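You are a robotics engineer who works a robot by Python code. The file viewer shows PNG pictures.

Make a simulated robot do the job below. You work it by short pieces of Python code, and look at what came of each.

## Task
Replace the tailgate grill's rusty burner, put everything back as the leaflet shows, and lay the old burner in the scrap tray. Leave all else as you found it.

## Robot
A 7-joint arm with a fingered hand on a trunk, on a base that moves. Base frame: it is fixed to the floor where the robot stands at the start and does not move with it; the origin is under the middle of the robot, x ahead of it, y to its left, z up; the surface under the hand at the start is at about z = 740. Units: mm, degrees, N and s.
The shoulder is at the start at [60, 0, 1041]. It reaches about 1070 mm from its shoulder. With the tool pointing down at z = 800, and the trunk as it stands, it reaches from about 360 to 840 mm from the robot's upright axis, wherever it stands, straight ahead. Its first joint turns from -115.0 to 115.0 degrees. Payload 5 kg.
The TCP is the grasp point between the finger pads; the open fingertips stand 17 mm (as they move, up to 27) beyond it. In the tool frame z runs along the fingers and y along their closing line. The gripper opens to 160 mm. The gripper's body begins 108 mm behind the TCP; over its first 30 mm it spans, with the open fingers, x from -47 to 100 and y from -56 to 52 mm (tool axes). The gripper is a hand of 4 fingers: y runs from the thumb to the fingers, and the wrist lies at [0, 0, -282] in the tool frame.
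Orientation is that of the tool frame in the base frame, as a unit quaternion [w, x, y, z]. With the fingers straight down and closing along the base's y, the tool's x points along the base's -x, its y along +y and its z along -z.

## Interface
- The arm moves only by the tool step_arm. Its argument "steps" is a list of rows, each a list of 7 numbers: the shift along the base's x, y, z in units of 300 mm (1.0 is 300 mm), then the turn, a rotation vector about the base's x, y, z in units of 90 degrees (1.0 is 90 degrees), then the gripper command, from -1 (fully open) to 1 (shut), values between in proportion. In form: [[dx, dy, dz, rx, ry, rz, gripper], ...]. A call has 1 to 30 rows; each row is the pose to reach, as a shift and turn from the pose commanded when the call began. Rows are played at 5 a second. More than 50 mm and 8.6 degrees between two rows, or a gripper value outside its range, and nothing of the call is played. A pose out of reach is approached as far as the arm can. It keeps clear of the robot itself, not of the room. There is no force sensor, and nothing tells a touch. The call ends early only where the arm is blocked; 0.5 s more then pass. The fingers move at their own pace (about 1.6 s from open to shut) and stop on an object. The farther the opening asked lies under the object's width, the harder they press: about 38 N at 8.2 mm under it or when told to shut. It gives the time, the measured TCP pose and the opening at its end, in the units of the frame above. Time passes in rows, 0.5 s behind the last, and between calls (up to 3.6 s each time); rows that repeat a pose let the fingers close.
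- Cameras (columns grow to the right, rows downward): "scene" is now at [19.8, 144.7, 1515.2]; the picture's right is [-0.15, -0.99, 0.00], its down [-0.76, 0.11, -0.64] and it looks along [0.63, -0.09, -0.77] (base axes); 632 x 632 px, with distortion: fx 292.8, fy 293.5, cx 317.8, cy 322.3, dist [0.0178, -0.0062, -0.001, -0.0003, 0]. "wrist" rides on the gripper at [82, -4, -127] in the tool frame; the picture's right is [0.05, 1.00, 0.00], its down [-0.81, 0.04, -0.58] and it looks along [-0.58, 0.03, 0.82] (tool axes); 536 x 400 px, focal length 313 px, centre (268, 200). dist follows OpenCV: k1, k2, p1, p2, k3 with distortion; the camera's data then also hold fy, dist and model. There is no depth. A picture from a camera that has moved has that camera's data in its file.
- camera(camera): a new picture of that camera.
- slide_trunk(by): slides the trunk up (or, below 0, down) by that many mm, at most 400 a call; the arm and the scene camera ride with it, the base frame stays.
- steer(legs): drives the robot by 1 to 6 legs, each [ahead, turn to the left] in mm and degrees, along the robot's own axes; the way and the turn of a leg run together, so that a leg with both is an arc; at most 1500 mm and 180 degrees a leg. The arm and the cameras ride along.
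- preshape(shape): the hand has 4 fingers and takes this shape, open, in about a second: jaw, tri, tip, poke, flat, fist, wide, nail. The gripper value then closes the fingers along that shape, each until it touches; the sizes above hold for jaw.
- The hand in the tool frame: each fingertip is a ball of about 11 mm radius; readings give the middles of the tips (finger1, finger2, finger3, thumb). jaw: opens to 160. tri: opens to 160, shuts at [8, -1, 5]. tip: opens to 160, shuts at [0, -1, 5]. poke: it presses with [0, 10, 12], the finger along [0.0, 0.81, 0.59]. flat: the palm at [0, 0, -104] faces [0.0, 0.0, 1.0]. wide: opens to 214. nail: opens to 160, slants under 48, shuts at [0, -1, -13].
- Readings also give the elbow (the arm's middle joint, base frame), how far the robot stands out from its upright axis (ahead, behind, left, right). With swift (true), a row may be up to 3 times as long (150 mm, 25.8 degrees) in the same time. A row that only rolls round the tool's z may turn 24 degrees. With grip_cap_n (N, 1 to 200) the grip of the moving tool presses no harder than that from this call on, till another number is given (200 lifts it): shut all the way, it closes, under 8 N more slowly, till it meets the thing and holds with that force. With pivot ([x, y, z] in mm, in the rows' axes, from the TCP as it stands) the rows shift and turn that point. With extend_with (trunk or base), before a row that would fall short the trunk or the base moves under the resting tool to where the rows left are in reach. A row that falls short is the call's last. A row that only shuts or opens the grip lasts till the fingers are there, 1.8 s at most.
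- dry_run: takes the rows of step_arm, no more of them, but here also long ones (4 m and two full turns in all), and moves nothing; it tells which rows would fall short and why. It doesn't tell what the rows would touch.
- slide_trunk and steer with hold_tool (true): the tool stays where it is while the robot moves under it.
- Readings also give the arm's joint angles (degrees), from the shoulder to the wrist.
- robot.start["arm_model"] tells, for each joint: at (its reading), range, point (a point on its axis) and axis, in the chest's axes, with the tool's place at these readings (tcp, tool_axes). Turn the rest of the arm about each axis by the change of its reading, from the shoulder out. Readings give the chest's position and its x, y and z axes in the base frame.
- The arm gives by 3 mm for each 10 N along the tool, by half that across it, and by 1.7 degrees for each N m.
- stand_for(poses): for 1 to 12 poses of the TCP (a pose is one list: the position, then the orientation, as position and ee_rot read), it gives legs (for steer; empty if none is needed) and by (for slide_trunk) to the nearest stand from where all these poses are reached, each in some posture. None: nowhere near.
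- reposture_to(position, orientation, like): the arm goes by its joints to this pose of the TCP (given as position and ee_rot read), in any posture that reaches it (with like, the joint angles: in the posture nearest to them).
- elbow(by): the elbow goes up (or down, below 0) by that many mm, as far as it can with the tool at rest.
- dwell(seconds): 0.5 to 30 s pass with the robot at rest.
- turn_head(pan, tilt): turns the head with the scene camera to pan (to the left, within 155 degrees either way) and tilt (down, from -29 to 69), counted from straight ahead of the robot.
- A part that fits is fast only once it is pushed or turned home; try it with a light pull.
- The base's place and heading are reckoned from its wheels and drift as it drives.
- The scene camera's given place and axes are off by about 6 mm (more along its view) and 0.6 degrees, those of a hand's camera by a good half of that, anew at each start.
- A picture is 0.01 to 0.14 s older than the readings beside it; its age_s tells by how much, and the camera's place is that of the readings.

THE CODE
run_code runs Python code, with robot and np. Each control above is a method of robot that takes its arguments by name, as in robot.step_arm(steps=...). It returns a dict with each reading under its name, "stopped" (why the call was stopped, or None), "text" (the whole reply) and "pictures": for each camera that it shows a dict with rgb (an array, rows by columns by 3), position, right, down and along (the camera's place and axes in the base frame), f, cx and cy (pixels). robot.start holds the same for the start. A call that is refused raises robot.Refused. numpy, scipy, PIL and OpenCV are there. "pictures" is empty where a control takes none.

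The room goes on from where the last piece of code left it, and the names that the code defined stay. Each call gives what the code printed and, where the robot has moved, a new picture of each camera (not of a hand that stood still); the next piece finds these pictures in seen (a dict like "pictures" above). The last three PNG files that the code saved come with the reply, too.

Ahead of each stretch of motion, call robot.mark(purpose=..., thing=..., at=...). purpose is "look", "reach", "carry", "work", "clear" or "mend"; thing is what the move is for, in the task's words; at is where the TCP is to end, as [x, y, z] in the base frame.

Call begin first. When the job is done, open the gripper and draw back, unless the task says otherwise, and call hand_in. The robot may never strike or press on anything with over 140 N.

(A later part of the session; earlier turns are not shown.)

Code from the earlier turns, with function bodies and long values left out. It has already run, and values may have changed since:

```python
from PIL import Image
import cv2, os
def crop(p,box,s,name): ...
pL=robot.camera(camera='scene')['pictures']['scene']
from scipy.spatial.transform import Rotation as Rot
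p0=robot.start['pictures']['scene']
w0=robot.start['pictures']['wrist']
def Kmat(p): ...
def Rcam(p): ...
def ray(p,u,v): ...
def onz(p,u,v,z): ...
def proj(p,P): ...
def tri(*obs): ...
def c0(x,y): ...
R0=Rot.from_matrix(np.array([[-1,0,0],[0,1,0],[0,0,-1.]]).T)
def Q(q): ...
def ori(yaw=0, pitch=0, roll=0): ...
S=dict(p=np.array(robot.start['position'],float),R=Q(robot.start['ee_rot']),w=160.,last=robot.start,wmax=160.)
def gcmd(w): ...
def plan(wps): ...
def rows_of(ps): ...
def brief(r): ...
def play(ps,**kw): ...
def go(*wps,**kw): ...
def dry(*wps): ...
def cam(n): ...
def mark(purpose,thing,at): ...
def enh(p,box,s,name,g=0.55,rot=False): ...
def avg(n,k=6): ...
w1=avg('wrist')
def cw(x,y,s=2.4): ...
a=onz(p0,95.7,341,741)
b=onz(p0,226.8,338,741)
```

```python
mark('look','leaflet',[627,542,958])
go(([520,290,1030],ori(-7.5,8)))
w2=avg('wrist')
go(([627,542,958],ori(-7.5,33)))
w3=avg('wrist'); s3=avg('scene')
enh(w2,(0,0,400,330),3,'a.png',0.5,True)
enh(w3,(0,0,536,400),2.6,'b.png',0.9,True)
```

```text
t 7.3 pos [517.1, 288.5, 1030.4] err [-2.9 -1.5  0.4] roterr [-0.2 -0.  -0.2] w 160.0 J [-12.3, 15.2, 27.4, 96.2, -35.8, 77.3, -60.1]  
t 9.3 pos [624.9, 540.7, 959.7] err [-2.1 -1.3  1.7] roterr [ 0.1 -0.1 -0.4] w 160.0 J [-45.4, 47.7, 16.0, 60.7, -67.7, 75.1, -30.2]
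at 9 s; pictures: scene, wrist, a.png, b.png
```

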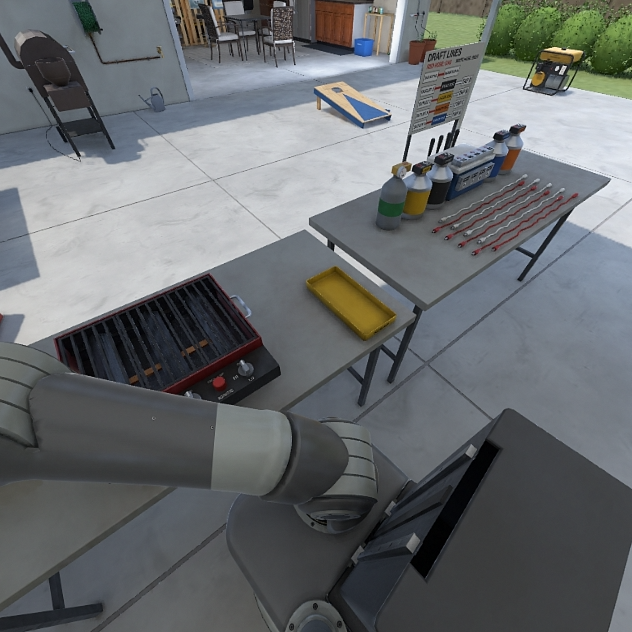

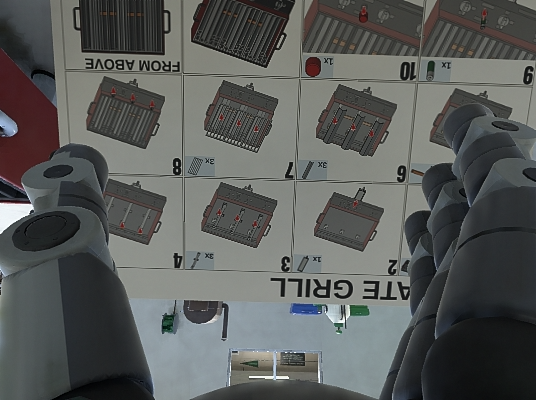

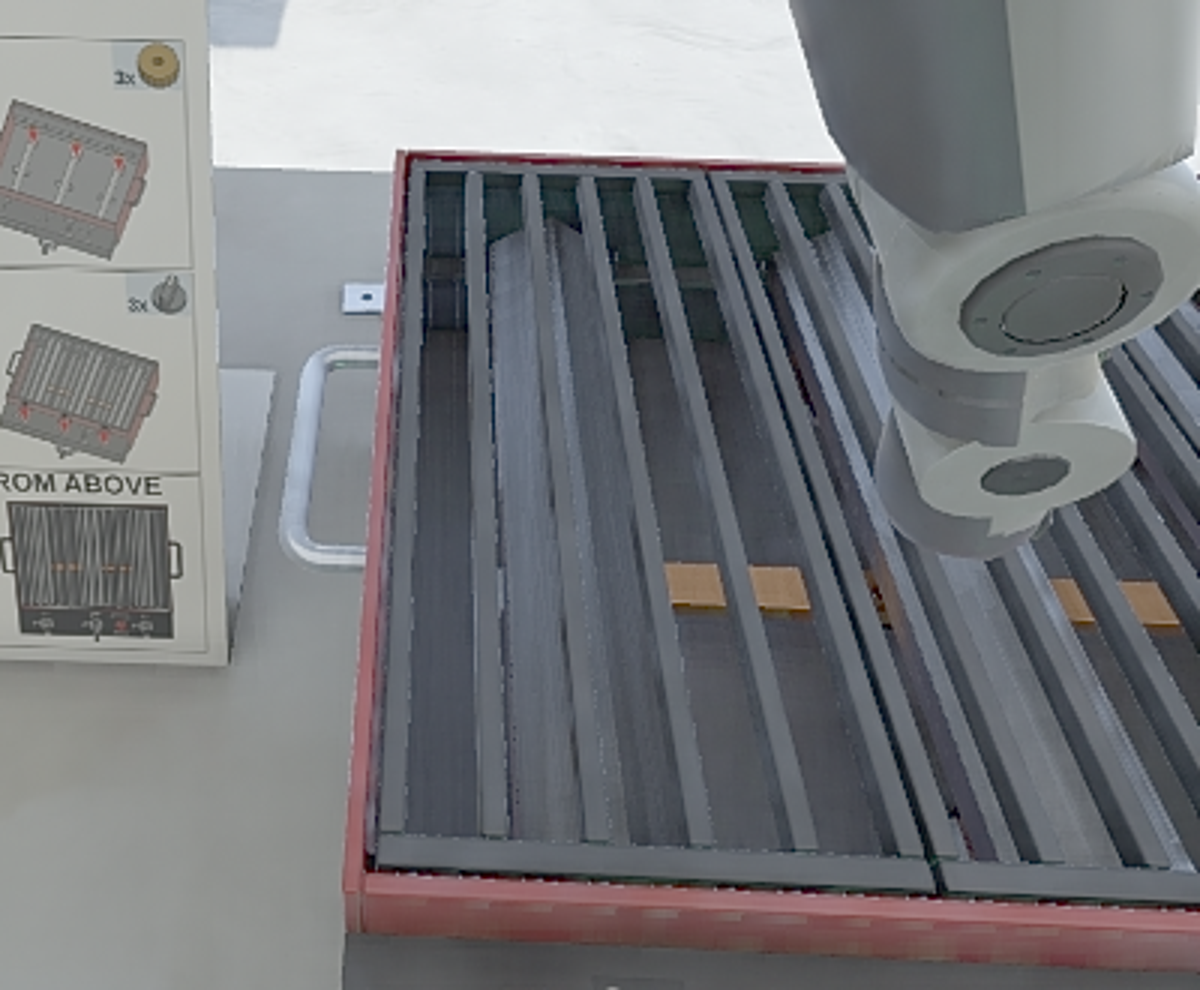

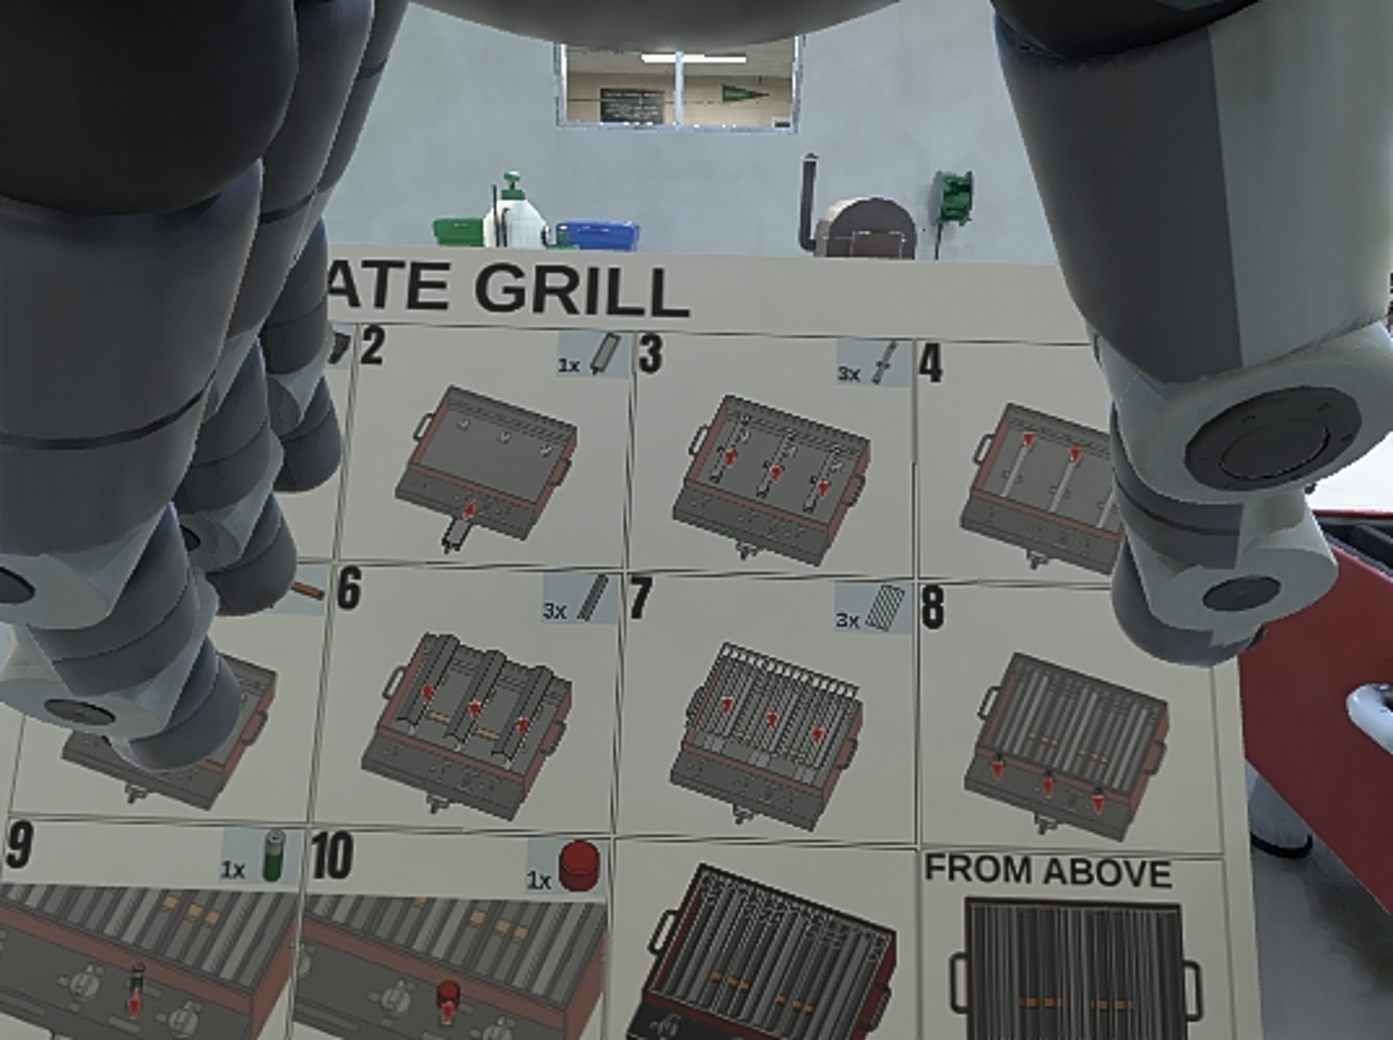

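```python
enh(w3,(100,165,300,280),7,'a.png',0.9,True)
enh(w3,(180,70,420,185),6,'b.png',0.9,True)
enh(w2,(40,30,220,270),5.5,'c.png',0.6,True)
u,v=400-365/3,330-297/3
for z in (740,760,780): print(onz(w2,u,v,z))
for n,(u,v) in dict(a=(305,283),b=(335,266),c=(397,315),d=(365,339),tabfr=(305,229),tabnr=(416,316)).items(): print(n,onz(s3,u,v,762 if len(n)==1 else 740))
```

```text
[881.2 273.7 740. ]
[858.4 274.9 760. ]
[835.5 276.1 780. ]
a [ 616.9 -453.   762. ]
b [ 604.4 -606.9  762. ]
c [ 275.9 -564.9  762. ]
d [ 288.7 -407.3  762. ]
tabfr [ 906.1 -726.3  740. ]
tabnr [ 234.1 -627.5  740. ]
at 9 s; pictures: a.png, b.png, c.png
```

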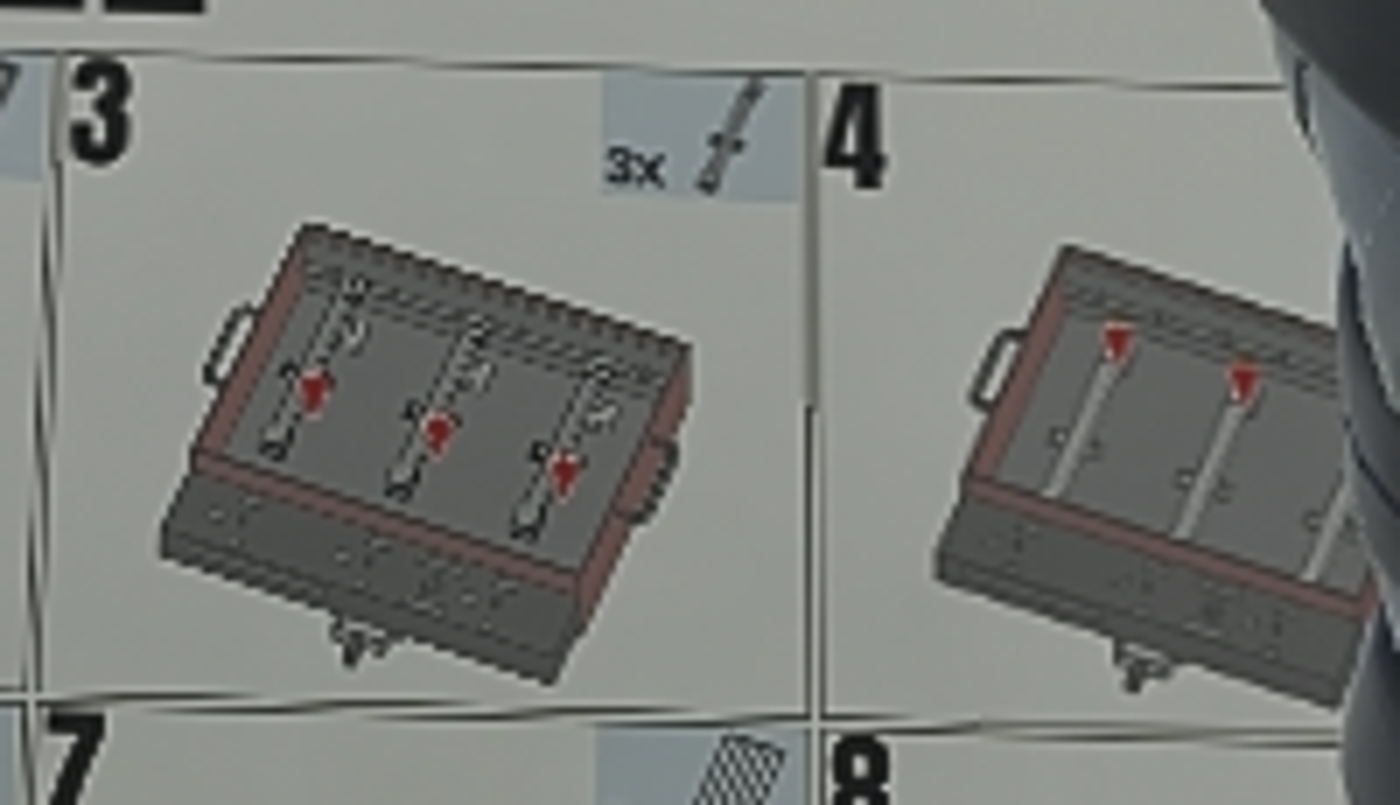

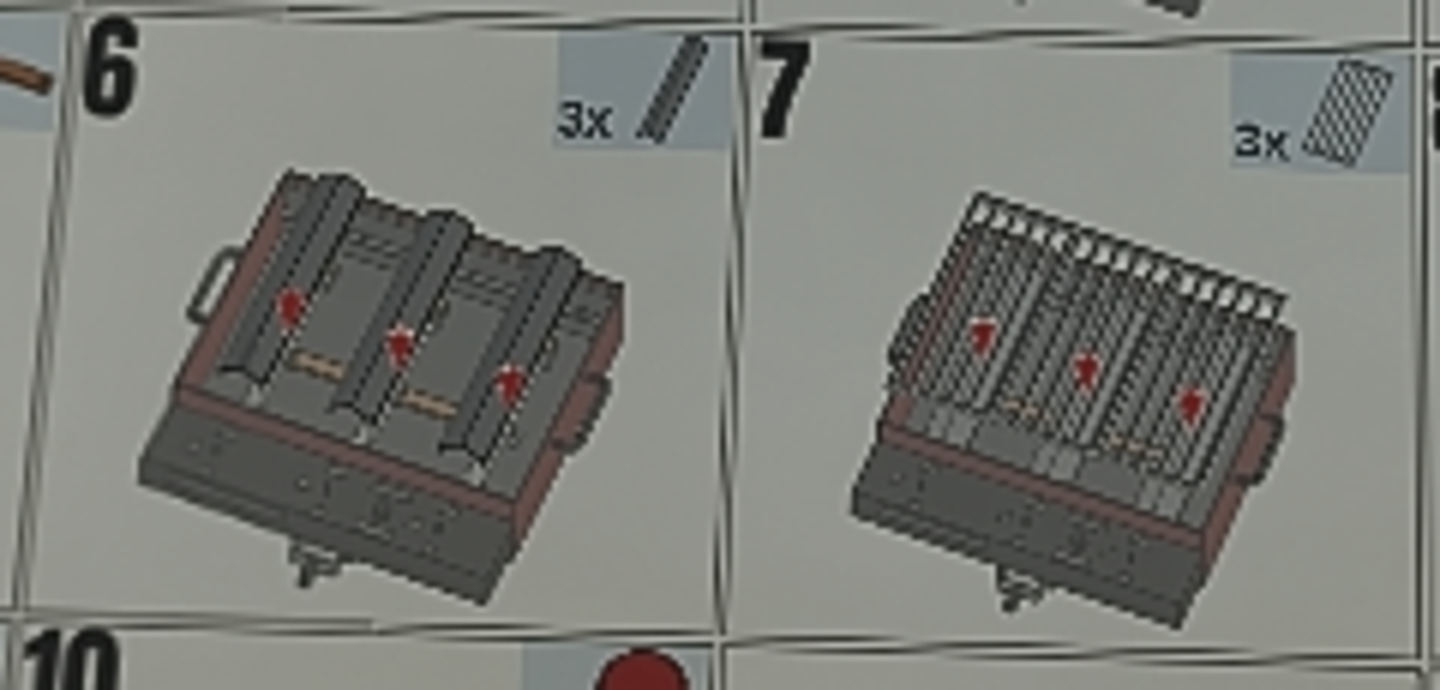

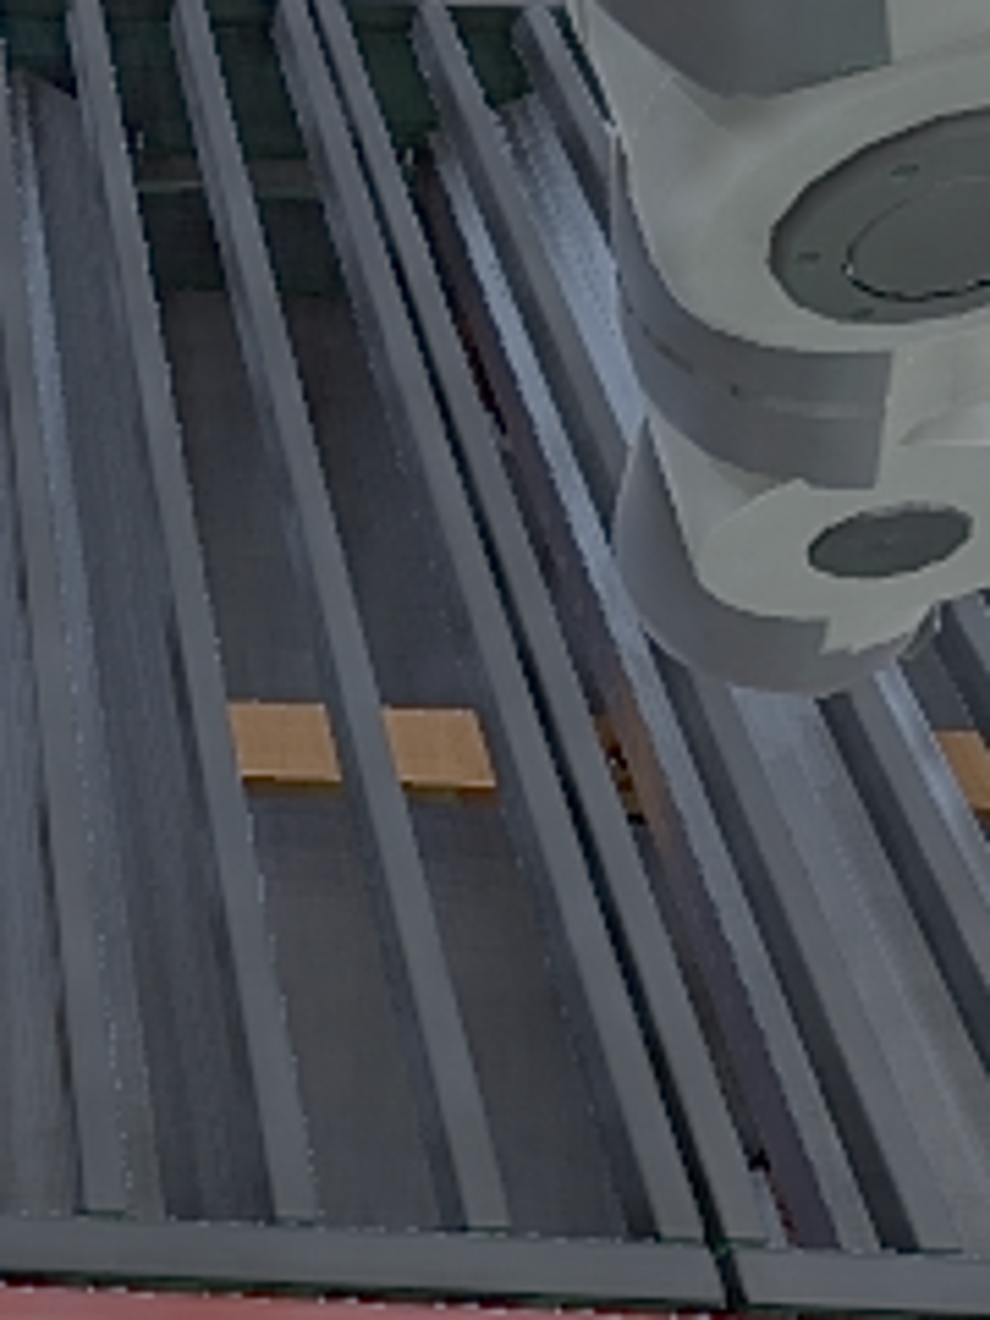

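```python
enh(w0,(335,50,536,320),4.5,'a.png',0.5,True)
enh(w2,(200,30,320,280),5.5,'b.png',0.6,True)
enh(s3,(50,265,270,400),6.5,'c.png',0.55)
```

```text
at 9 s; pictures: a.png, b.png, c.png
```

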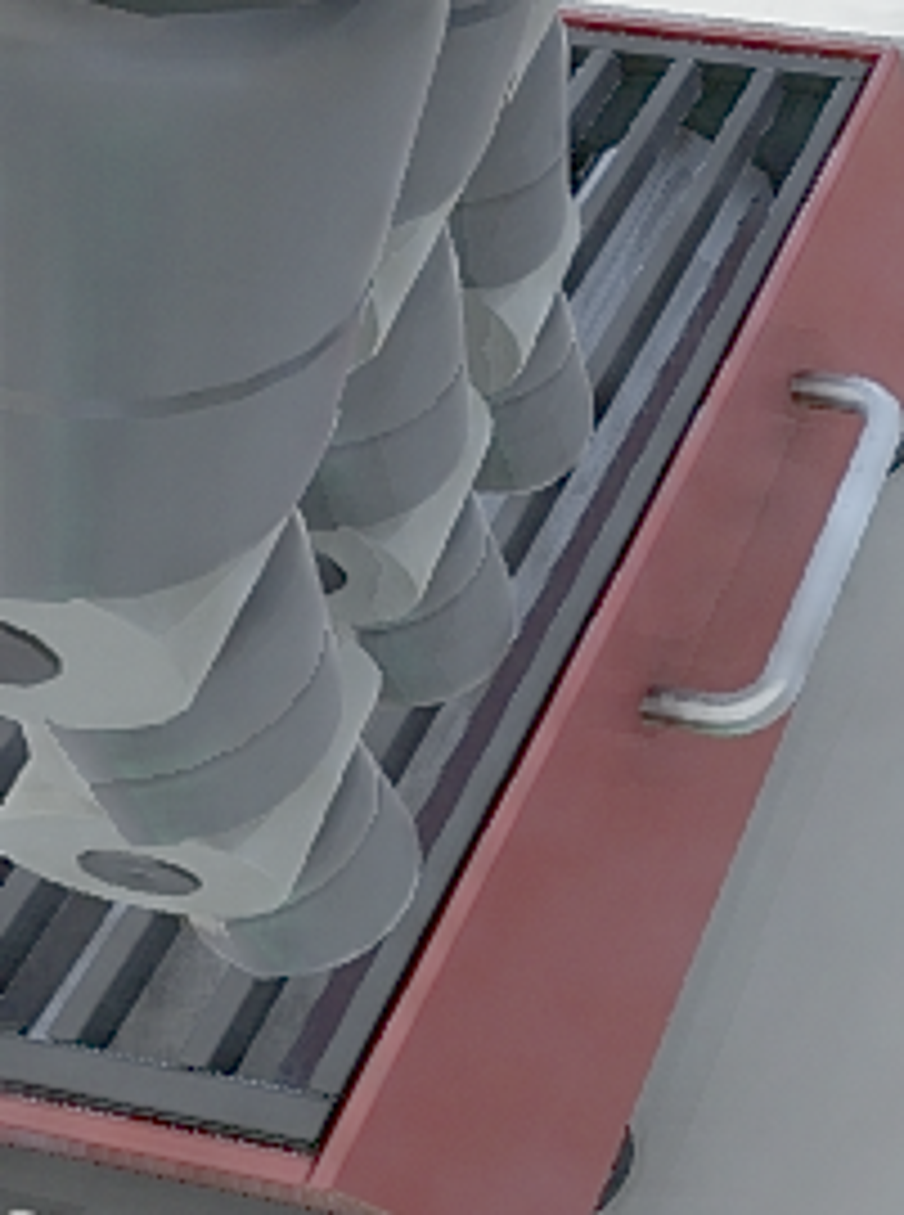

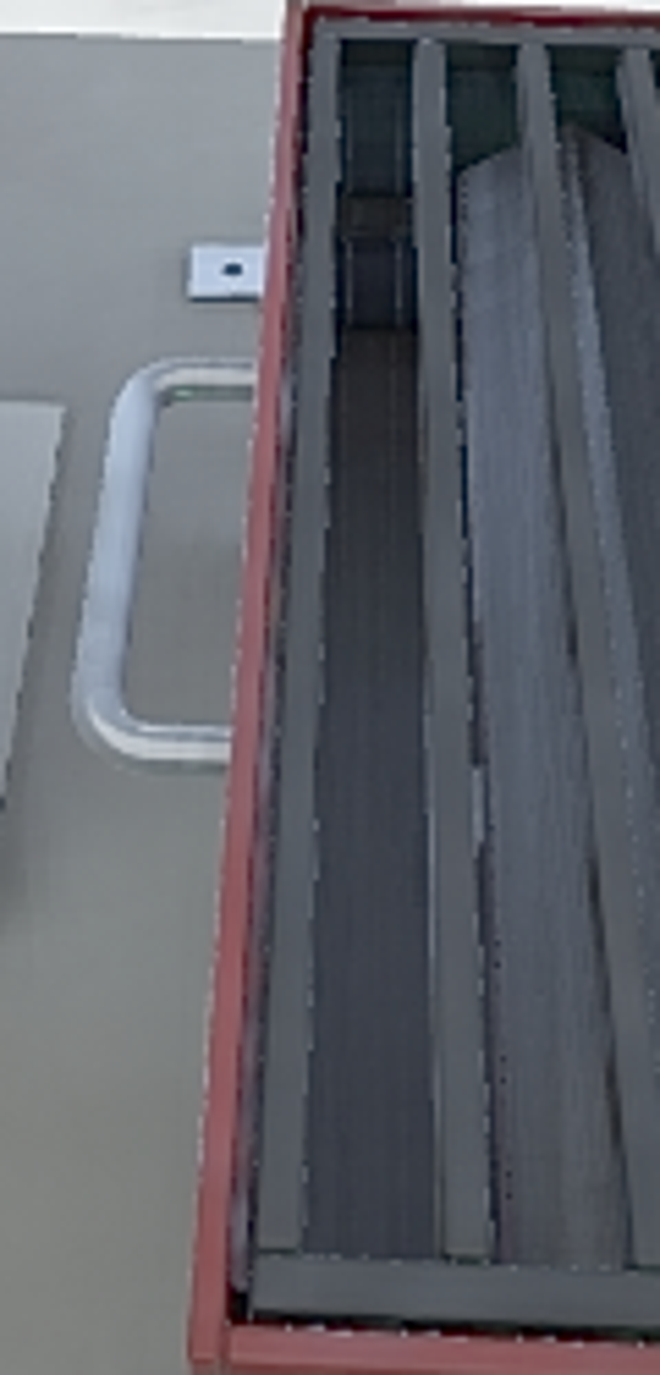

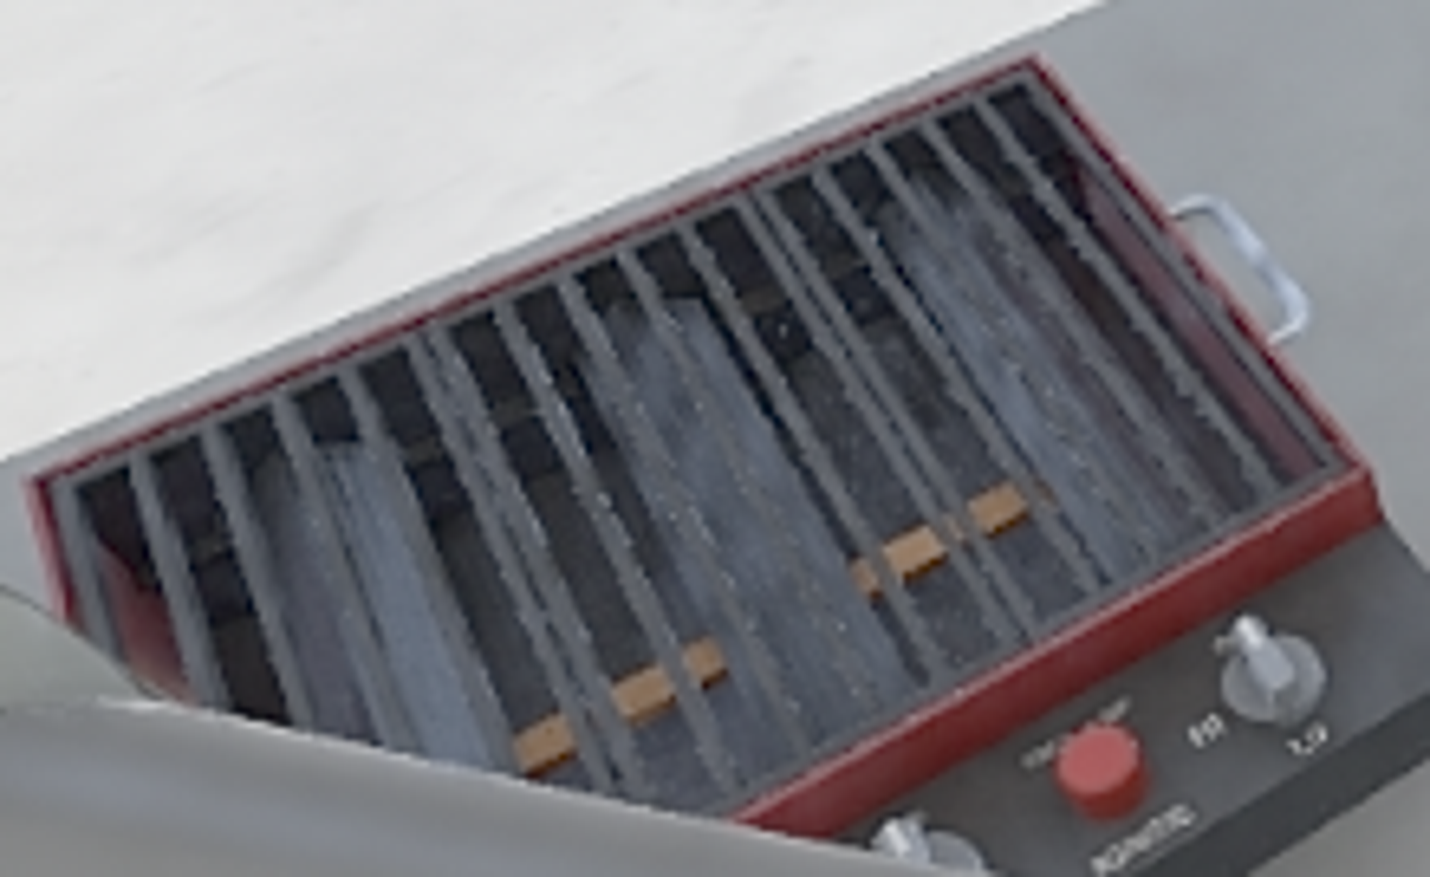

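```python
G=dict(o=np.array([622.,66.,0]),yaw=-7.5)
def g2b(u,v,z):
    a=np.radians(G['yaw']); u,v,z=np.broadcast_arrays(np.array(u,float),np.array(v,float),np.array(z,float))
    return np.stack([G['o'][0]+u*np.cos(a)-v*np.sin(a),G['o'][1]+u*np.sin(a)+v*np.cos(a),z],-1)
def b2g(P):
    a=np.radians(G['yaw']); d=np.array(P,float)-G['o']
    return np.stack([d[...,0]*np.cos(a)+d[...,1]*np.sin(a),-d[...,0]*np.sin(a)+d[...,1]*np.cos(a),d[...,2]],-1)
def rect(p,z,ur,vr,s):
    us=np.arange(ur[1],ur[0],-1/s); vs=np.arange(vr[1],vr[0],-1/s)
    U,V=np.meshgrid(us,vs,indexing='ij'); P=g2b(U,V,z).reshape(-1,3)
    c=(P-p['position'])@Rcam(p)
    if p.get('dist') is not None: uv=proj(p,P)
    else: uv=np.stack([c[:,0]/c[:,2]*p['f']+p['cx'],c[:,1]/c[:,2]*p['f']+p['cy']],-1)
    uv=uv.reshape(U.shape+(2,)).astype(np.float32)
    return cv2.remap(p['rgb'].astype(np.float32),uv[...,0],uv[...,1],cv2.INTER_CUBIC),us,vs
def rshow(p,z,ur,vr,s,name=None,g=0.6,grid=20):
    a,us,vs=rect(p,z,ur,vr,s); a=(np.clip(a/255,0,1)**g*255).astype(np.uint8).copy()
    for u in range(int(np.ceil(ur[0]/grid))*grid,int(ur[1])+1,grid):
        y=int(round((ur[1]-u)*s)); cv2.line(a,(0,y),(10,y),(255,255,0),1); cv2.putText(a,str(u),(12,y+4),0,0.4,(255,255,0),1)
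        for v in range(int(np.ceil(vr[0]/grid))*grid,int(vr[1])+1,grid):
            x=int(round((vr[1]-v)*s)); cv2.circle(a,(x,y),1,(0,255,0),-1)
    for v in range(int(np.ceil(vr[0]/grid))*grid,int(vr[1])+1,grid):
        x=int(round((vr[1]-v)*s)); cv2.line(a,(x,0),(x,10),(255,255,0),1); cv2.putText(a,str(v),(x-12,22),0,0.4,(255,255,0),1)
    if name: Image.fromarray(a).save(name)
    return a
rshow(w1,897,(-190,190),(-240,240),3,'a.png')
rshow(w2,897,(-190,190),(-240,240),3,'b.png')
rshow(w0,897,(-190,190),(-240,240),3,'c.png')
print(onz(p0,300,470,860),onz(p0,300,470,900),onz(p0,285,520,300))
```

```text
[177.4 158.1 860. ] [167.7 157.2 900. ] [163.5 237.5 300. ]
at 9 s; pictures: a.png, b.png, c.png
```

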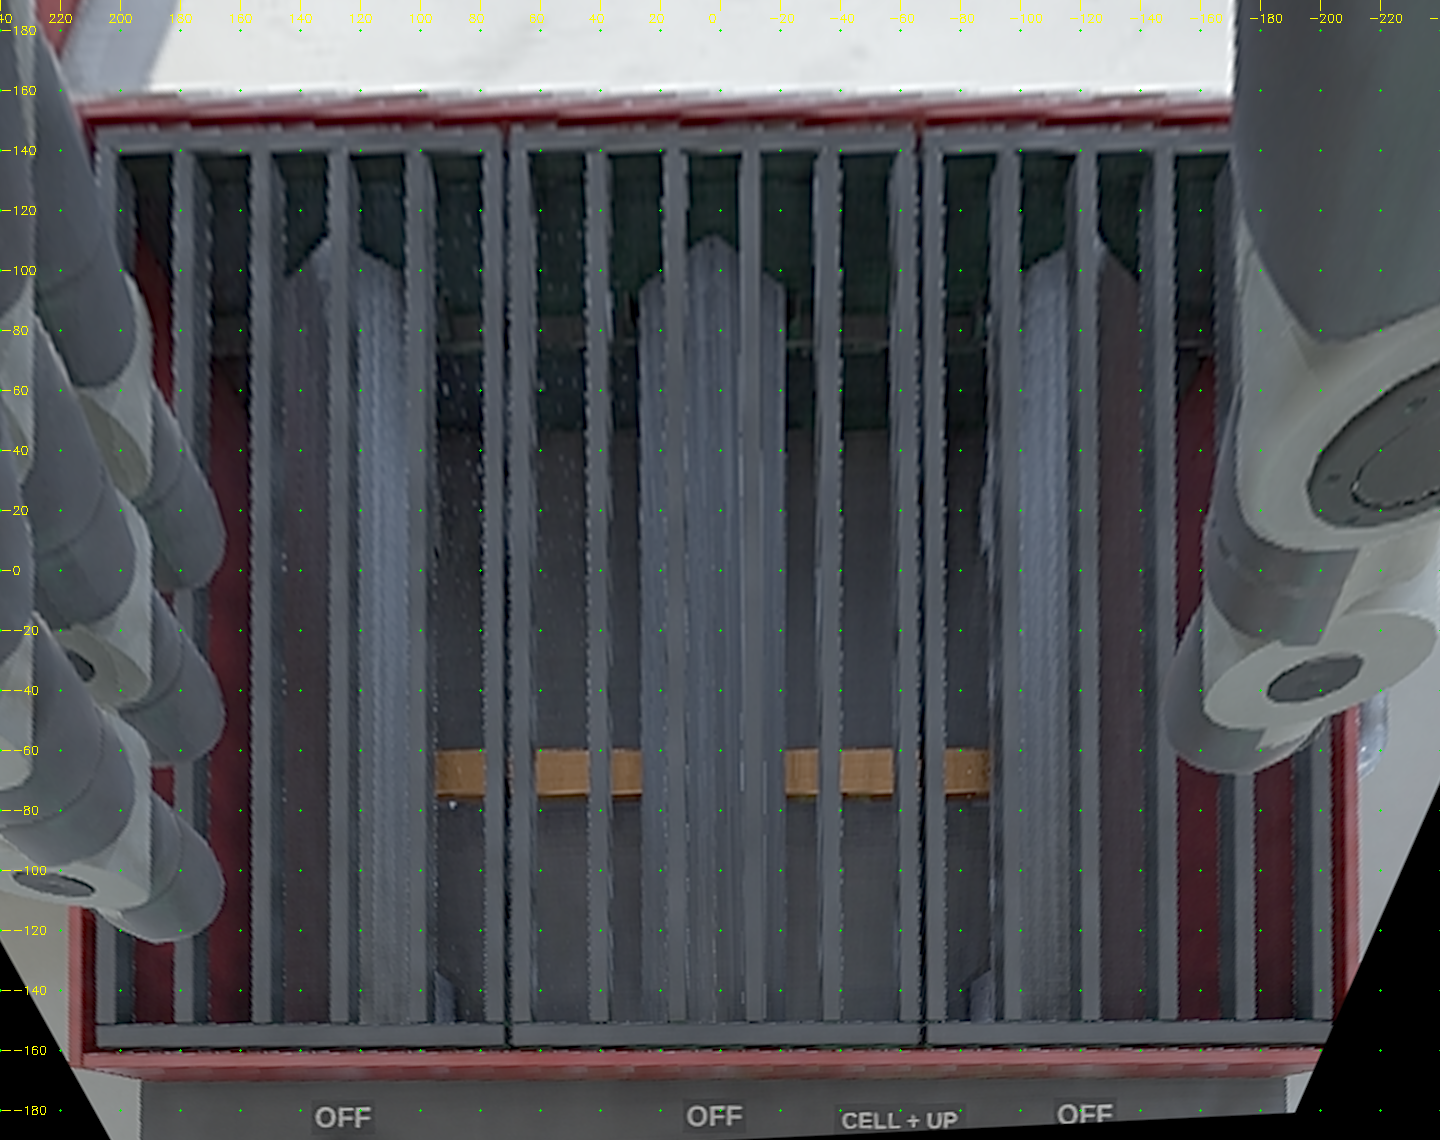

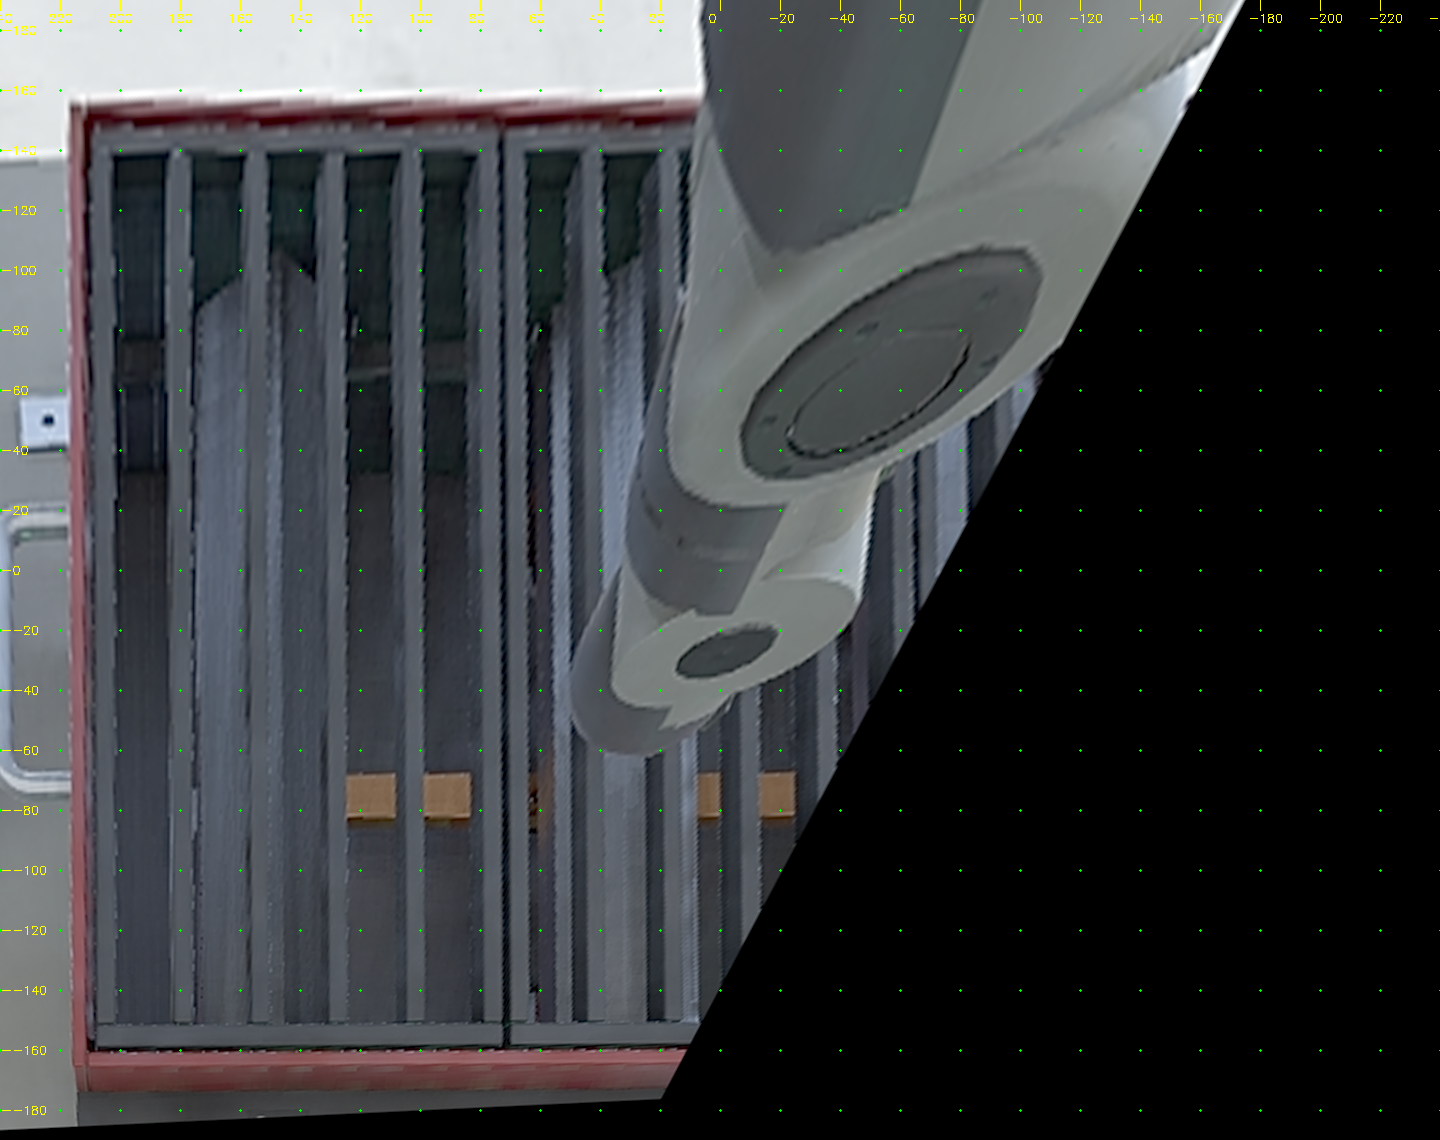

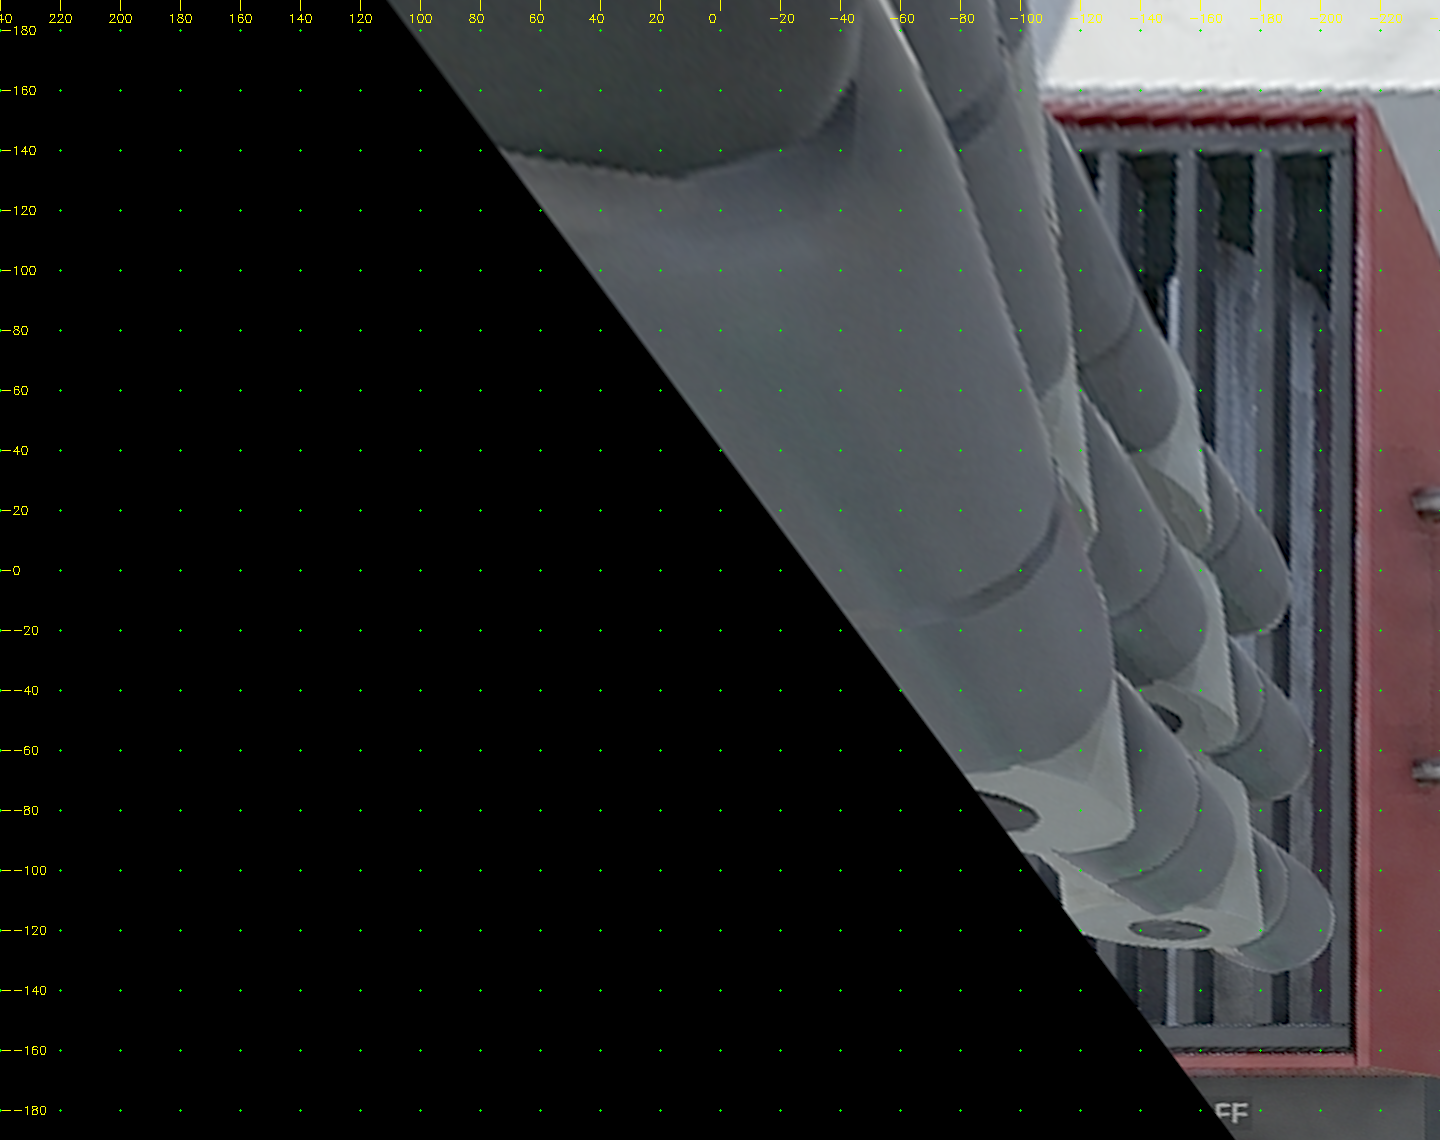

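```python
mark('reach','middle grate',[540,80,1020])
go(([540,450,1010],ori(-7.5,20)),([440,80,1020],ori(-7.5),110))
r=robot.steer(legs=[[100,0]]); print(r['text'])
S['p']=np.array(r['position'],float); S['R']=Q(r['ee_rot']); S['last']=r
r=robot.turn_head(pan=-15,tilt=55); print(r['position'],r['ee_rot'])
w4=avg('wrist')
rshow(w4,895,(-190,190),(-240,240),3,'a.png')
```

```text
t 12.4 pos [439.2, 78.6, 1018.6] err [-0.8 -1.4 -1.4] roterr [ 0.1 -0.1  0. ] w 112.7 J [3.9, -4.1, 14.8, 118.9, -20.1, 76.5, -93.9]  
t: 13.6
position: [539.2, 78.8, 1018.8]
ee_rot: [0.002, 0.065, 0.998, 0.001]
gripper_width: 109.3
shape: jaw
fingertips: [[30.1, 64.9, 6.0], [0.2, 65.2, 5.6], [-29.9, 64.3, 5.7], [-0.5, -68.0, 4.6]]
joint angles: [3.8, -3.9, 14.9, 118.7, -20.6, 76.7, -93.5]
elbow: [172.0, 7.9, 1431.4]
trunk travel left (down, up): [-650.0, 340.0]
robot x, y, heading: [99.9, 0.4, 0.0]
stands out: [493.0, 302.0, 345.0, 345.0]
chest position: [99.0, 0.3, 1041.5]
chest axes: [[1.0, -0.0001, 0.0009], [0.0001, 1.0, -0.0001], [-0.0009, 0.0001, 1.0]]
head pan, tilt: [-45.1, 49.9]
[539.2, 77.5, 1018.1] [0.002, 0.065, 0.998, 0.0]
at 15 s; pictures: scene, wrist, a.png
```

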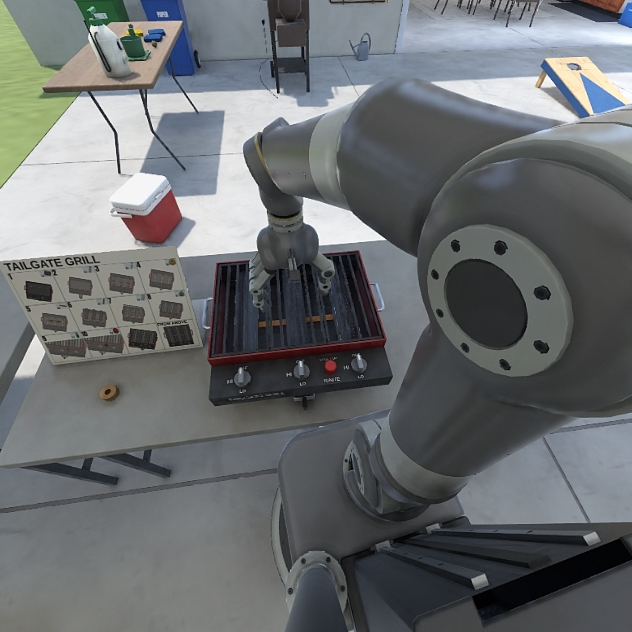

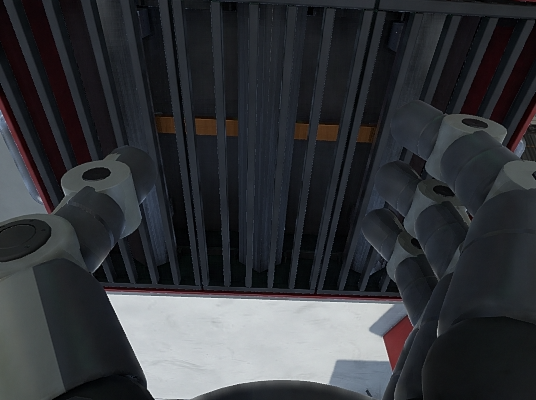

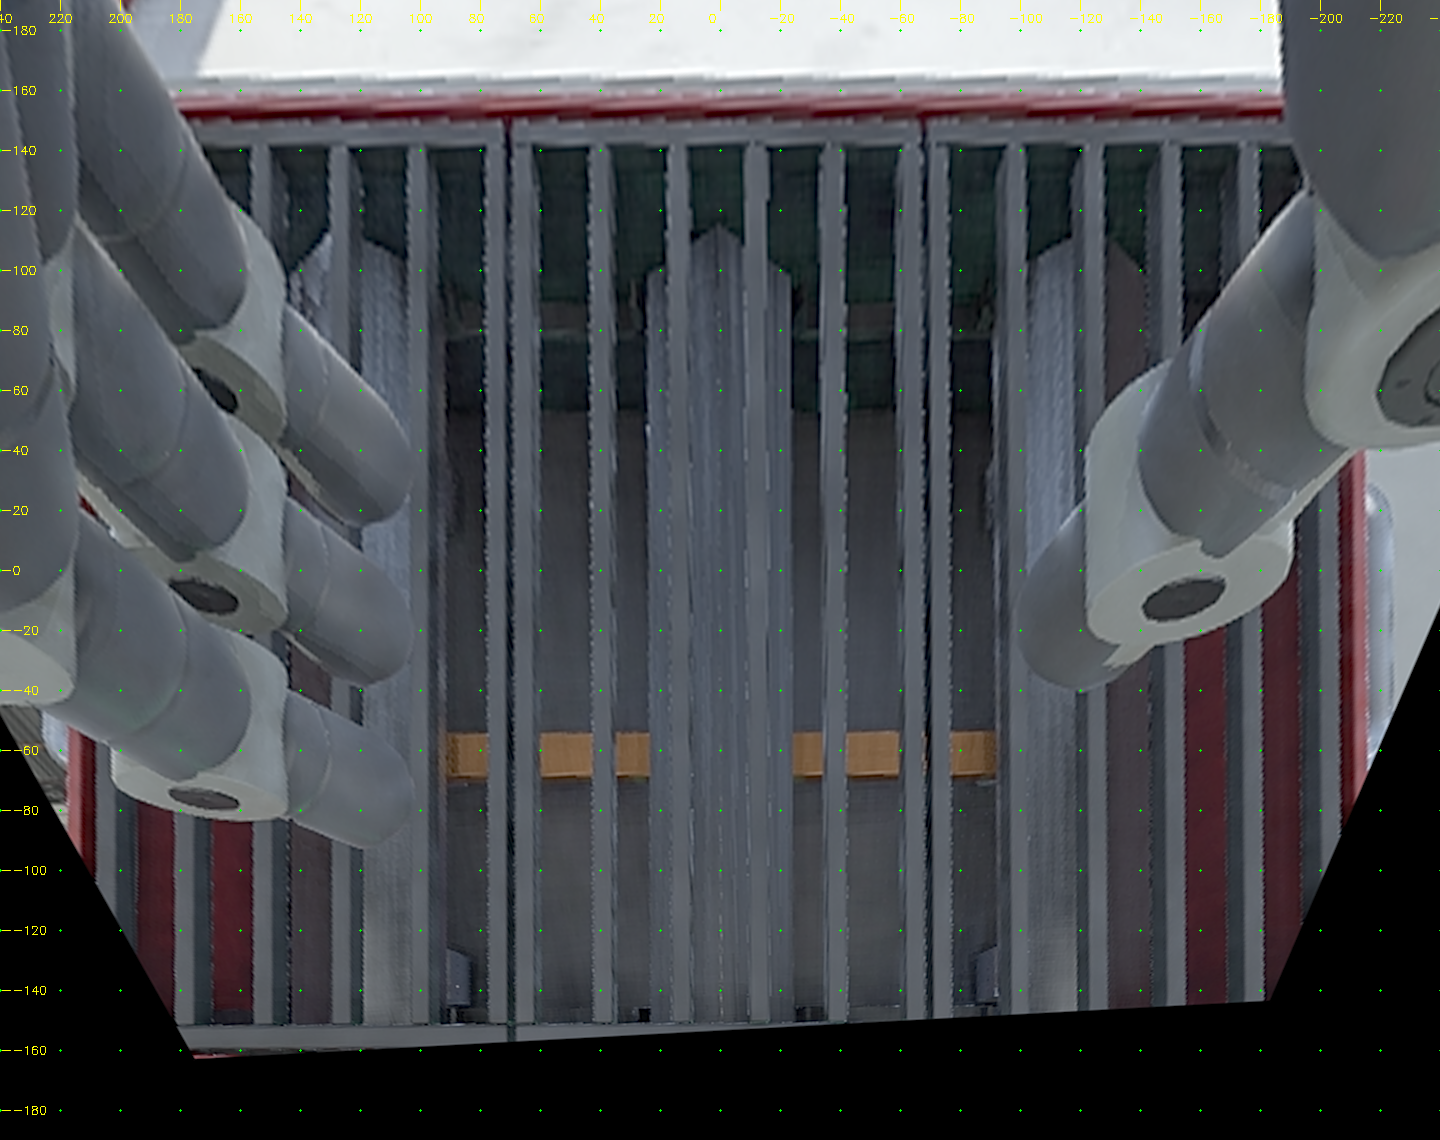

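```python
def avg(n,k=5):
    rs=[robot.camera(camera=n) for _ in range(k)]; p=dict(rs[-1]['pictures'][n]); p['rgb']=np.mean([q['pictures'][n]['rgb'] for q in rs],0)
    r=rs[-1]; 
    if 'position' not in r: r=S['last']
    p['tcp']=np.array(r['position'],float); p['R']=Q(r['ee_rot']); p['tips']=np.array(r['fingertips']); p['w']=r['gripper_width']; return p
r=robot.camera(camera='wrist'); print(r['text']); 
w4=avg('wrist')
np.set_printoptions(precision=4)
print(w4['R'].inv().apply(w4['position']-w4['tcp']), w4['R'].inv().as_matrix()@Rcam(w4), w4['right'],w4['position'])
np.set_printoptions(precision=1)
def over(p,name,pts=(),lines=(),box=(0,0,536,400),s=2.6,g=0.6,tips=False,rot=True):
    a=(np.clip(p['rgb']/255,0,1)**g*255).astype(np.uint8)
    a=np.array(Image.fromarray(a).crop(box).resize((int((box[2]-box[0])*s),int((box[3]-box[1])*s)),Image.BICUBIC))
    T=lambda P:(proj(p,P)+0.5-np.array(box[:2]))*s-0.5
    for P in pts:
        q=T(P)[0]; cv2.drawMarker(a,(int(round(q[0])),int(round(q[1]))),(0,255,0),cv2.MARKER_CROSS,9,1)
    for L in lines: cv2.polylines(a,[np.round(T(L)*16).astype(np.int32)],False,(0,255,255),1,cv2.LINE_AA,4)
    if tips:
        for t in p['tips']:
            C=p['tcp']+p['R'].apply(t); d=C-p['position']; D=np.linalg.norm(d); d/=D
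            e1=np.cross(d,[0.3,0.2,0.9]); e1/=np.linalg.norm(e1); e2=np.cross(d,e1); th=np.linspace(0,2*np.pi,40)[:,None]
            cv2.polylines(a,[np.round(T(C+11*(np.cos(th)*e1+np.sin(th)*e2))*16).astype(np.int32)],False,(255,255,0),1,cv2.LINE_AA,4)
    im=Image.fromarray(a)
    if rot: im=im.rotate(180)
    im.save(name)
over(w4,'a.png',tips=True,box=(40,70,500,290),s=3.2)
```

```text
taken
[  81.2487   -5.5688 -125.2275] [[ 0.0533 -0.8155 -0.5763]
 [ 0.9986  0.0451  0.0286]
 [ 0.0026 -0.577   0.8167]] [ 0.0767  0.997  -0.0006] [ 457.4   83.6 1143.7]
at 15 s; pictures: a.png
```

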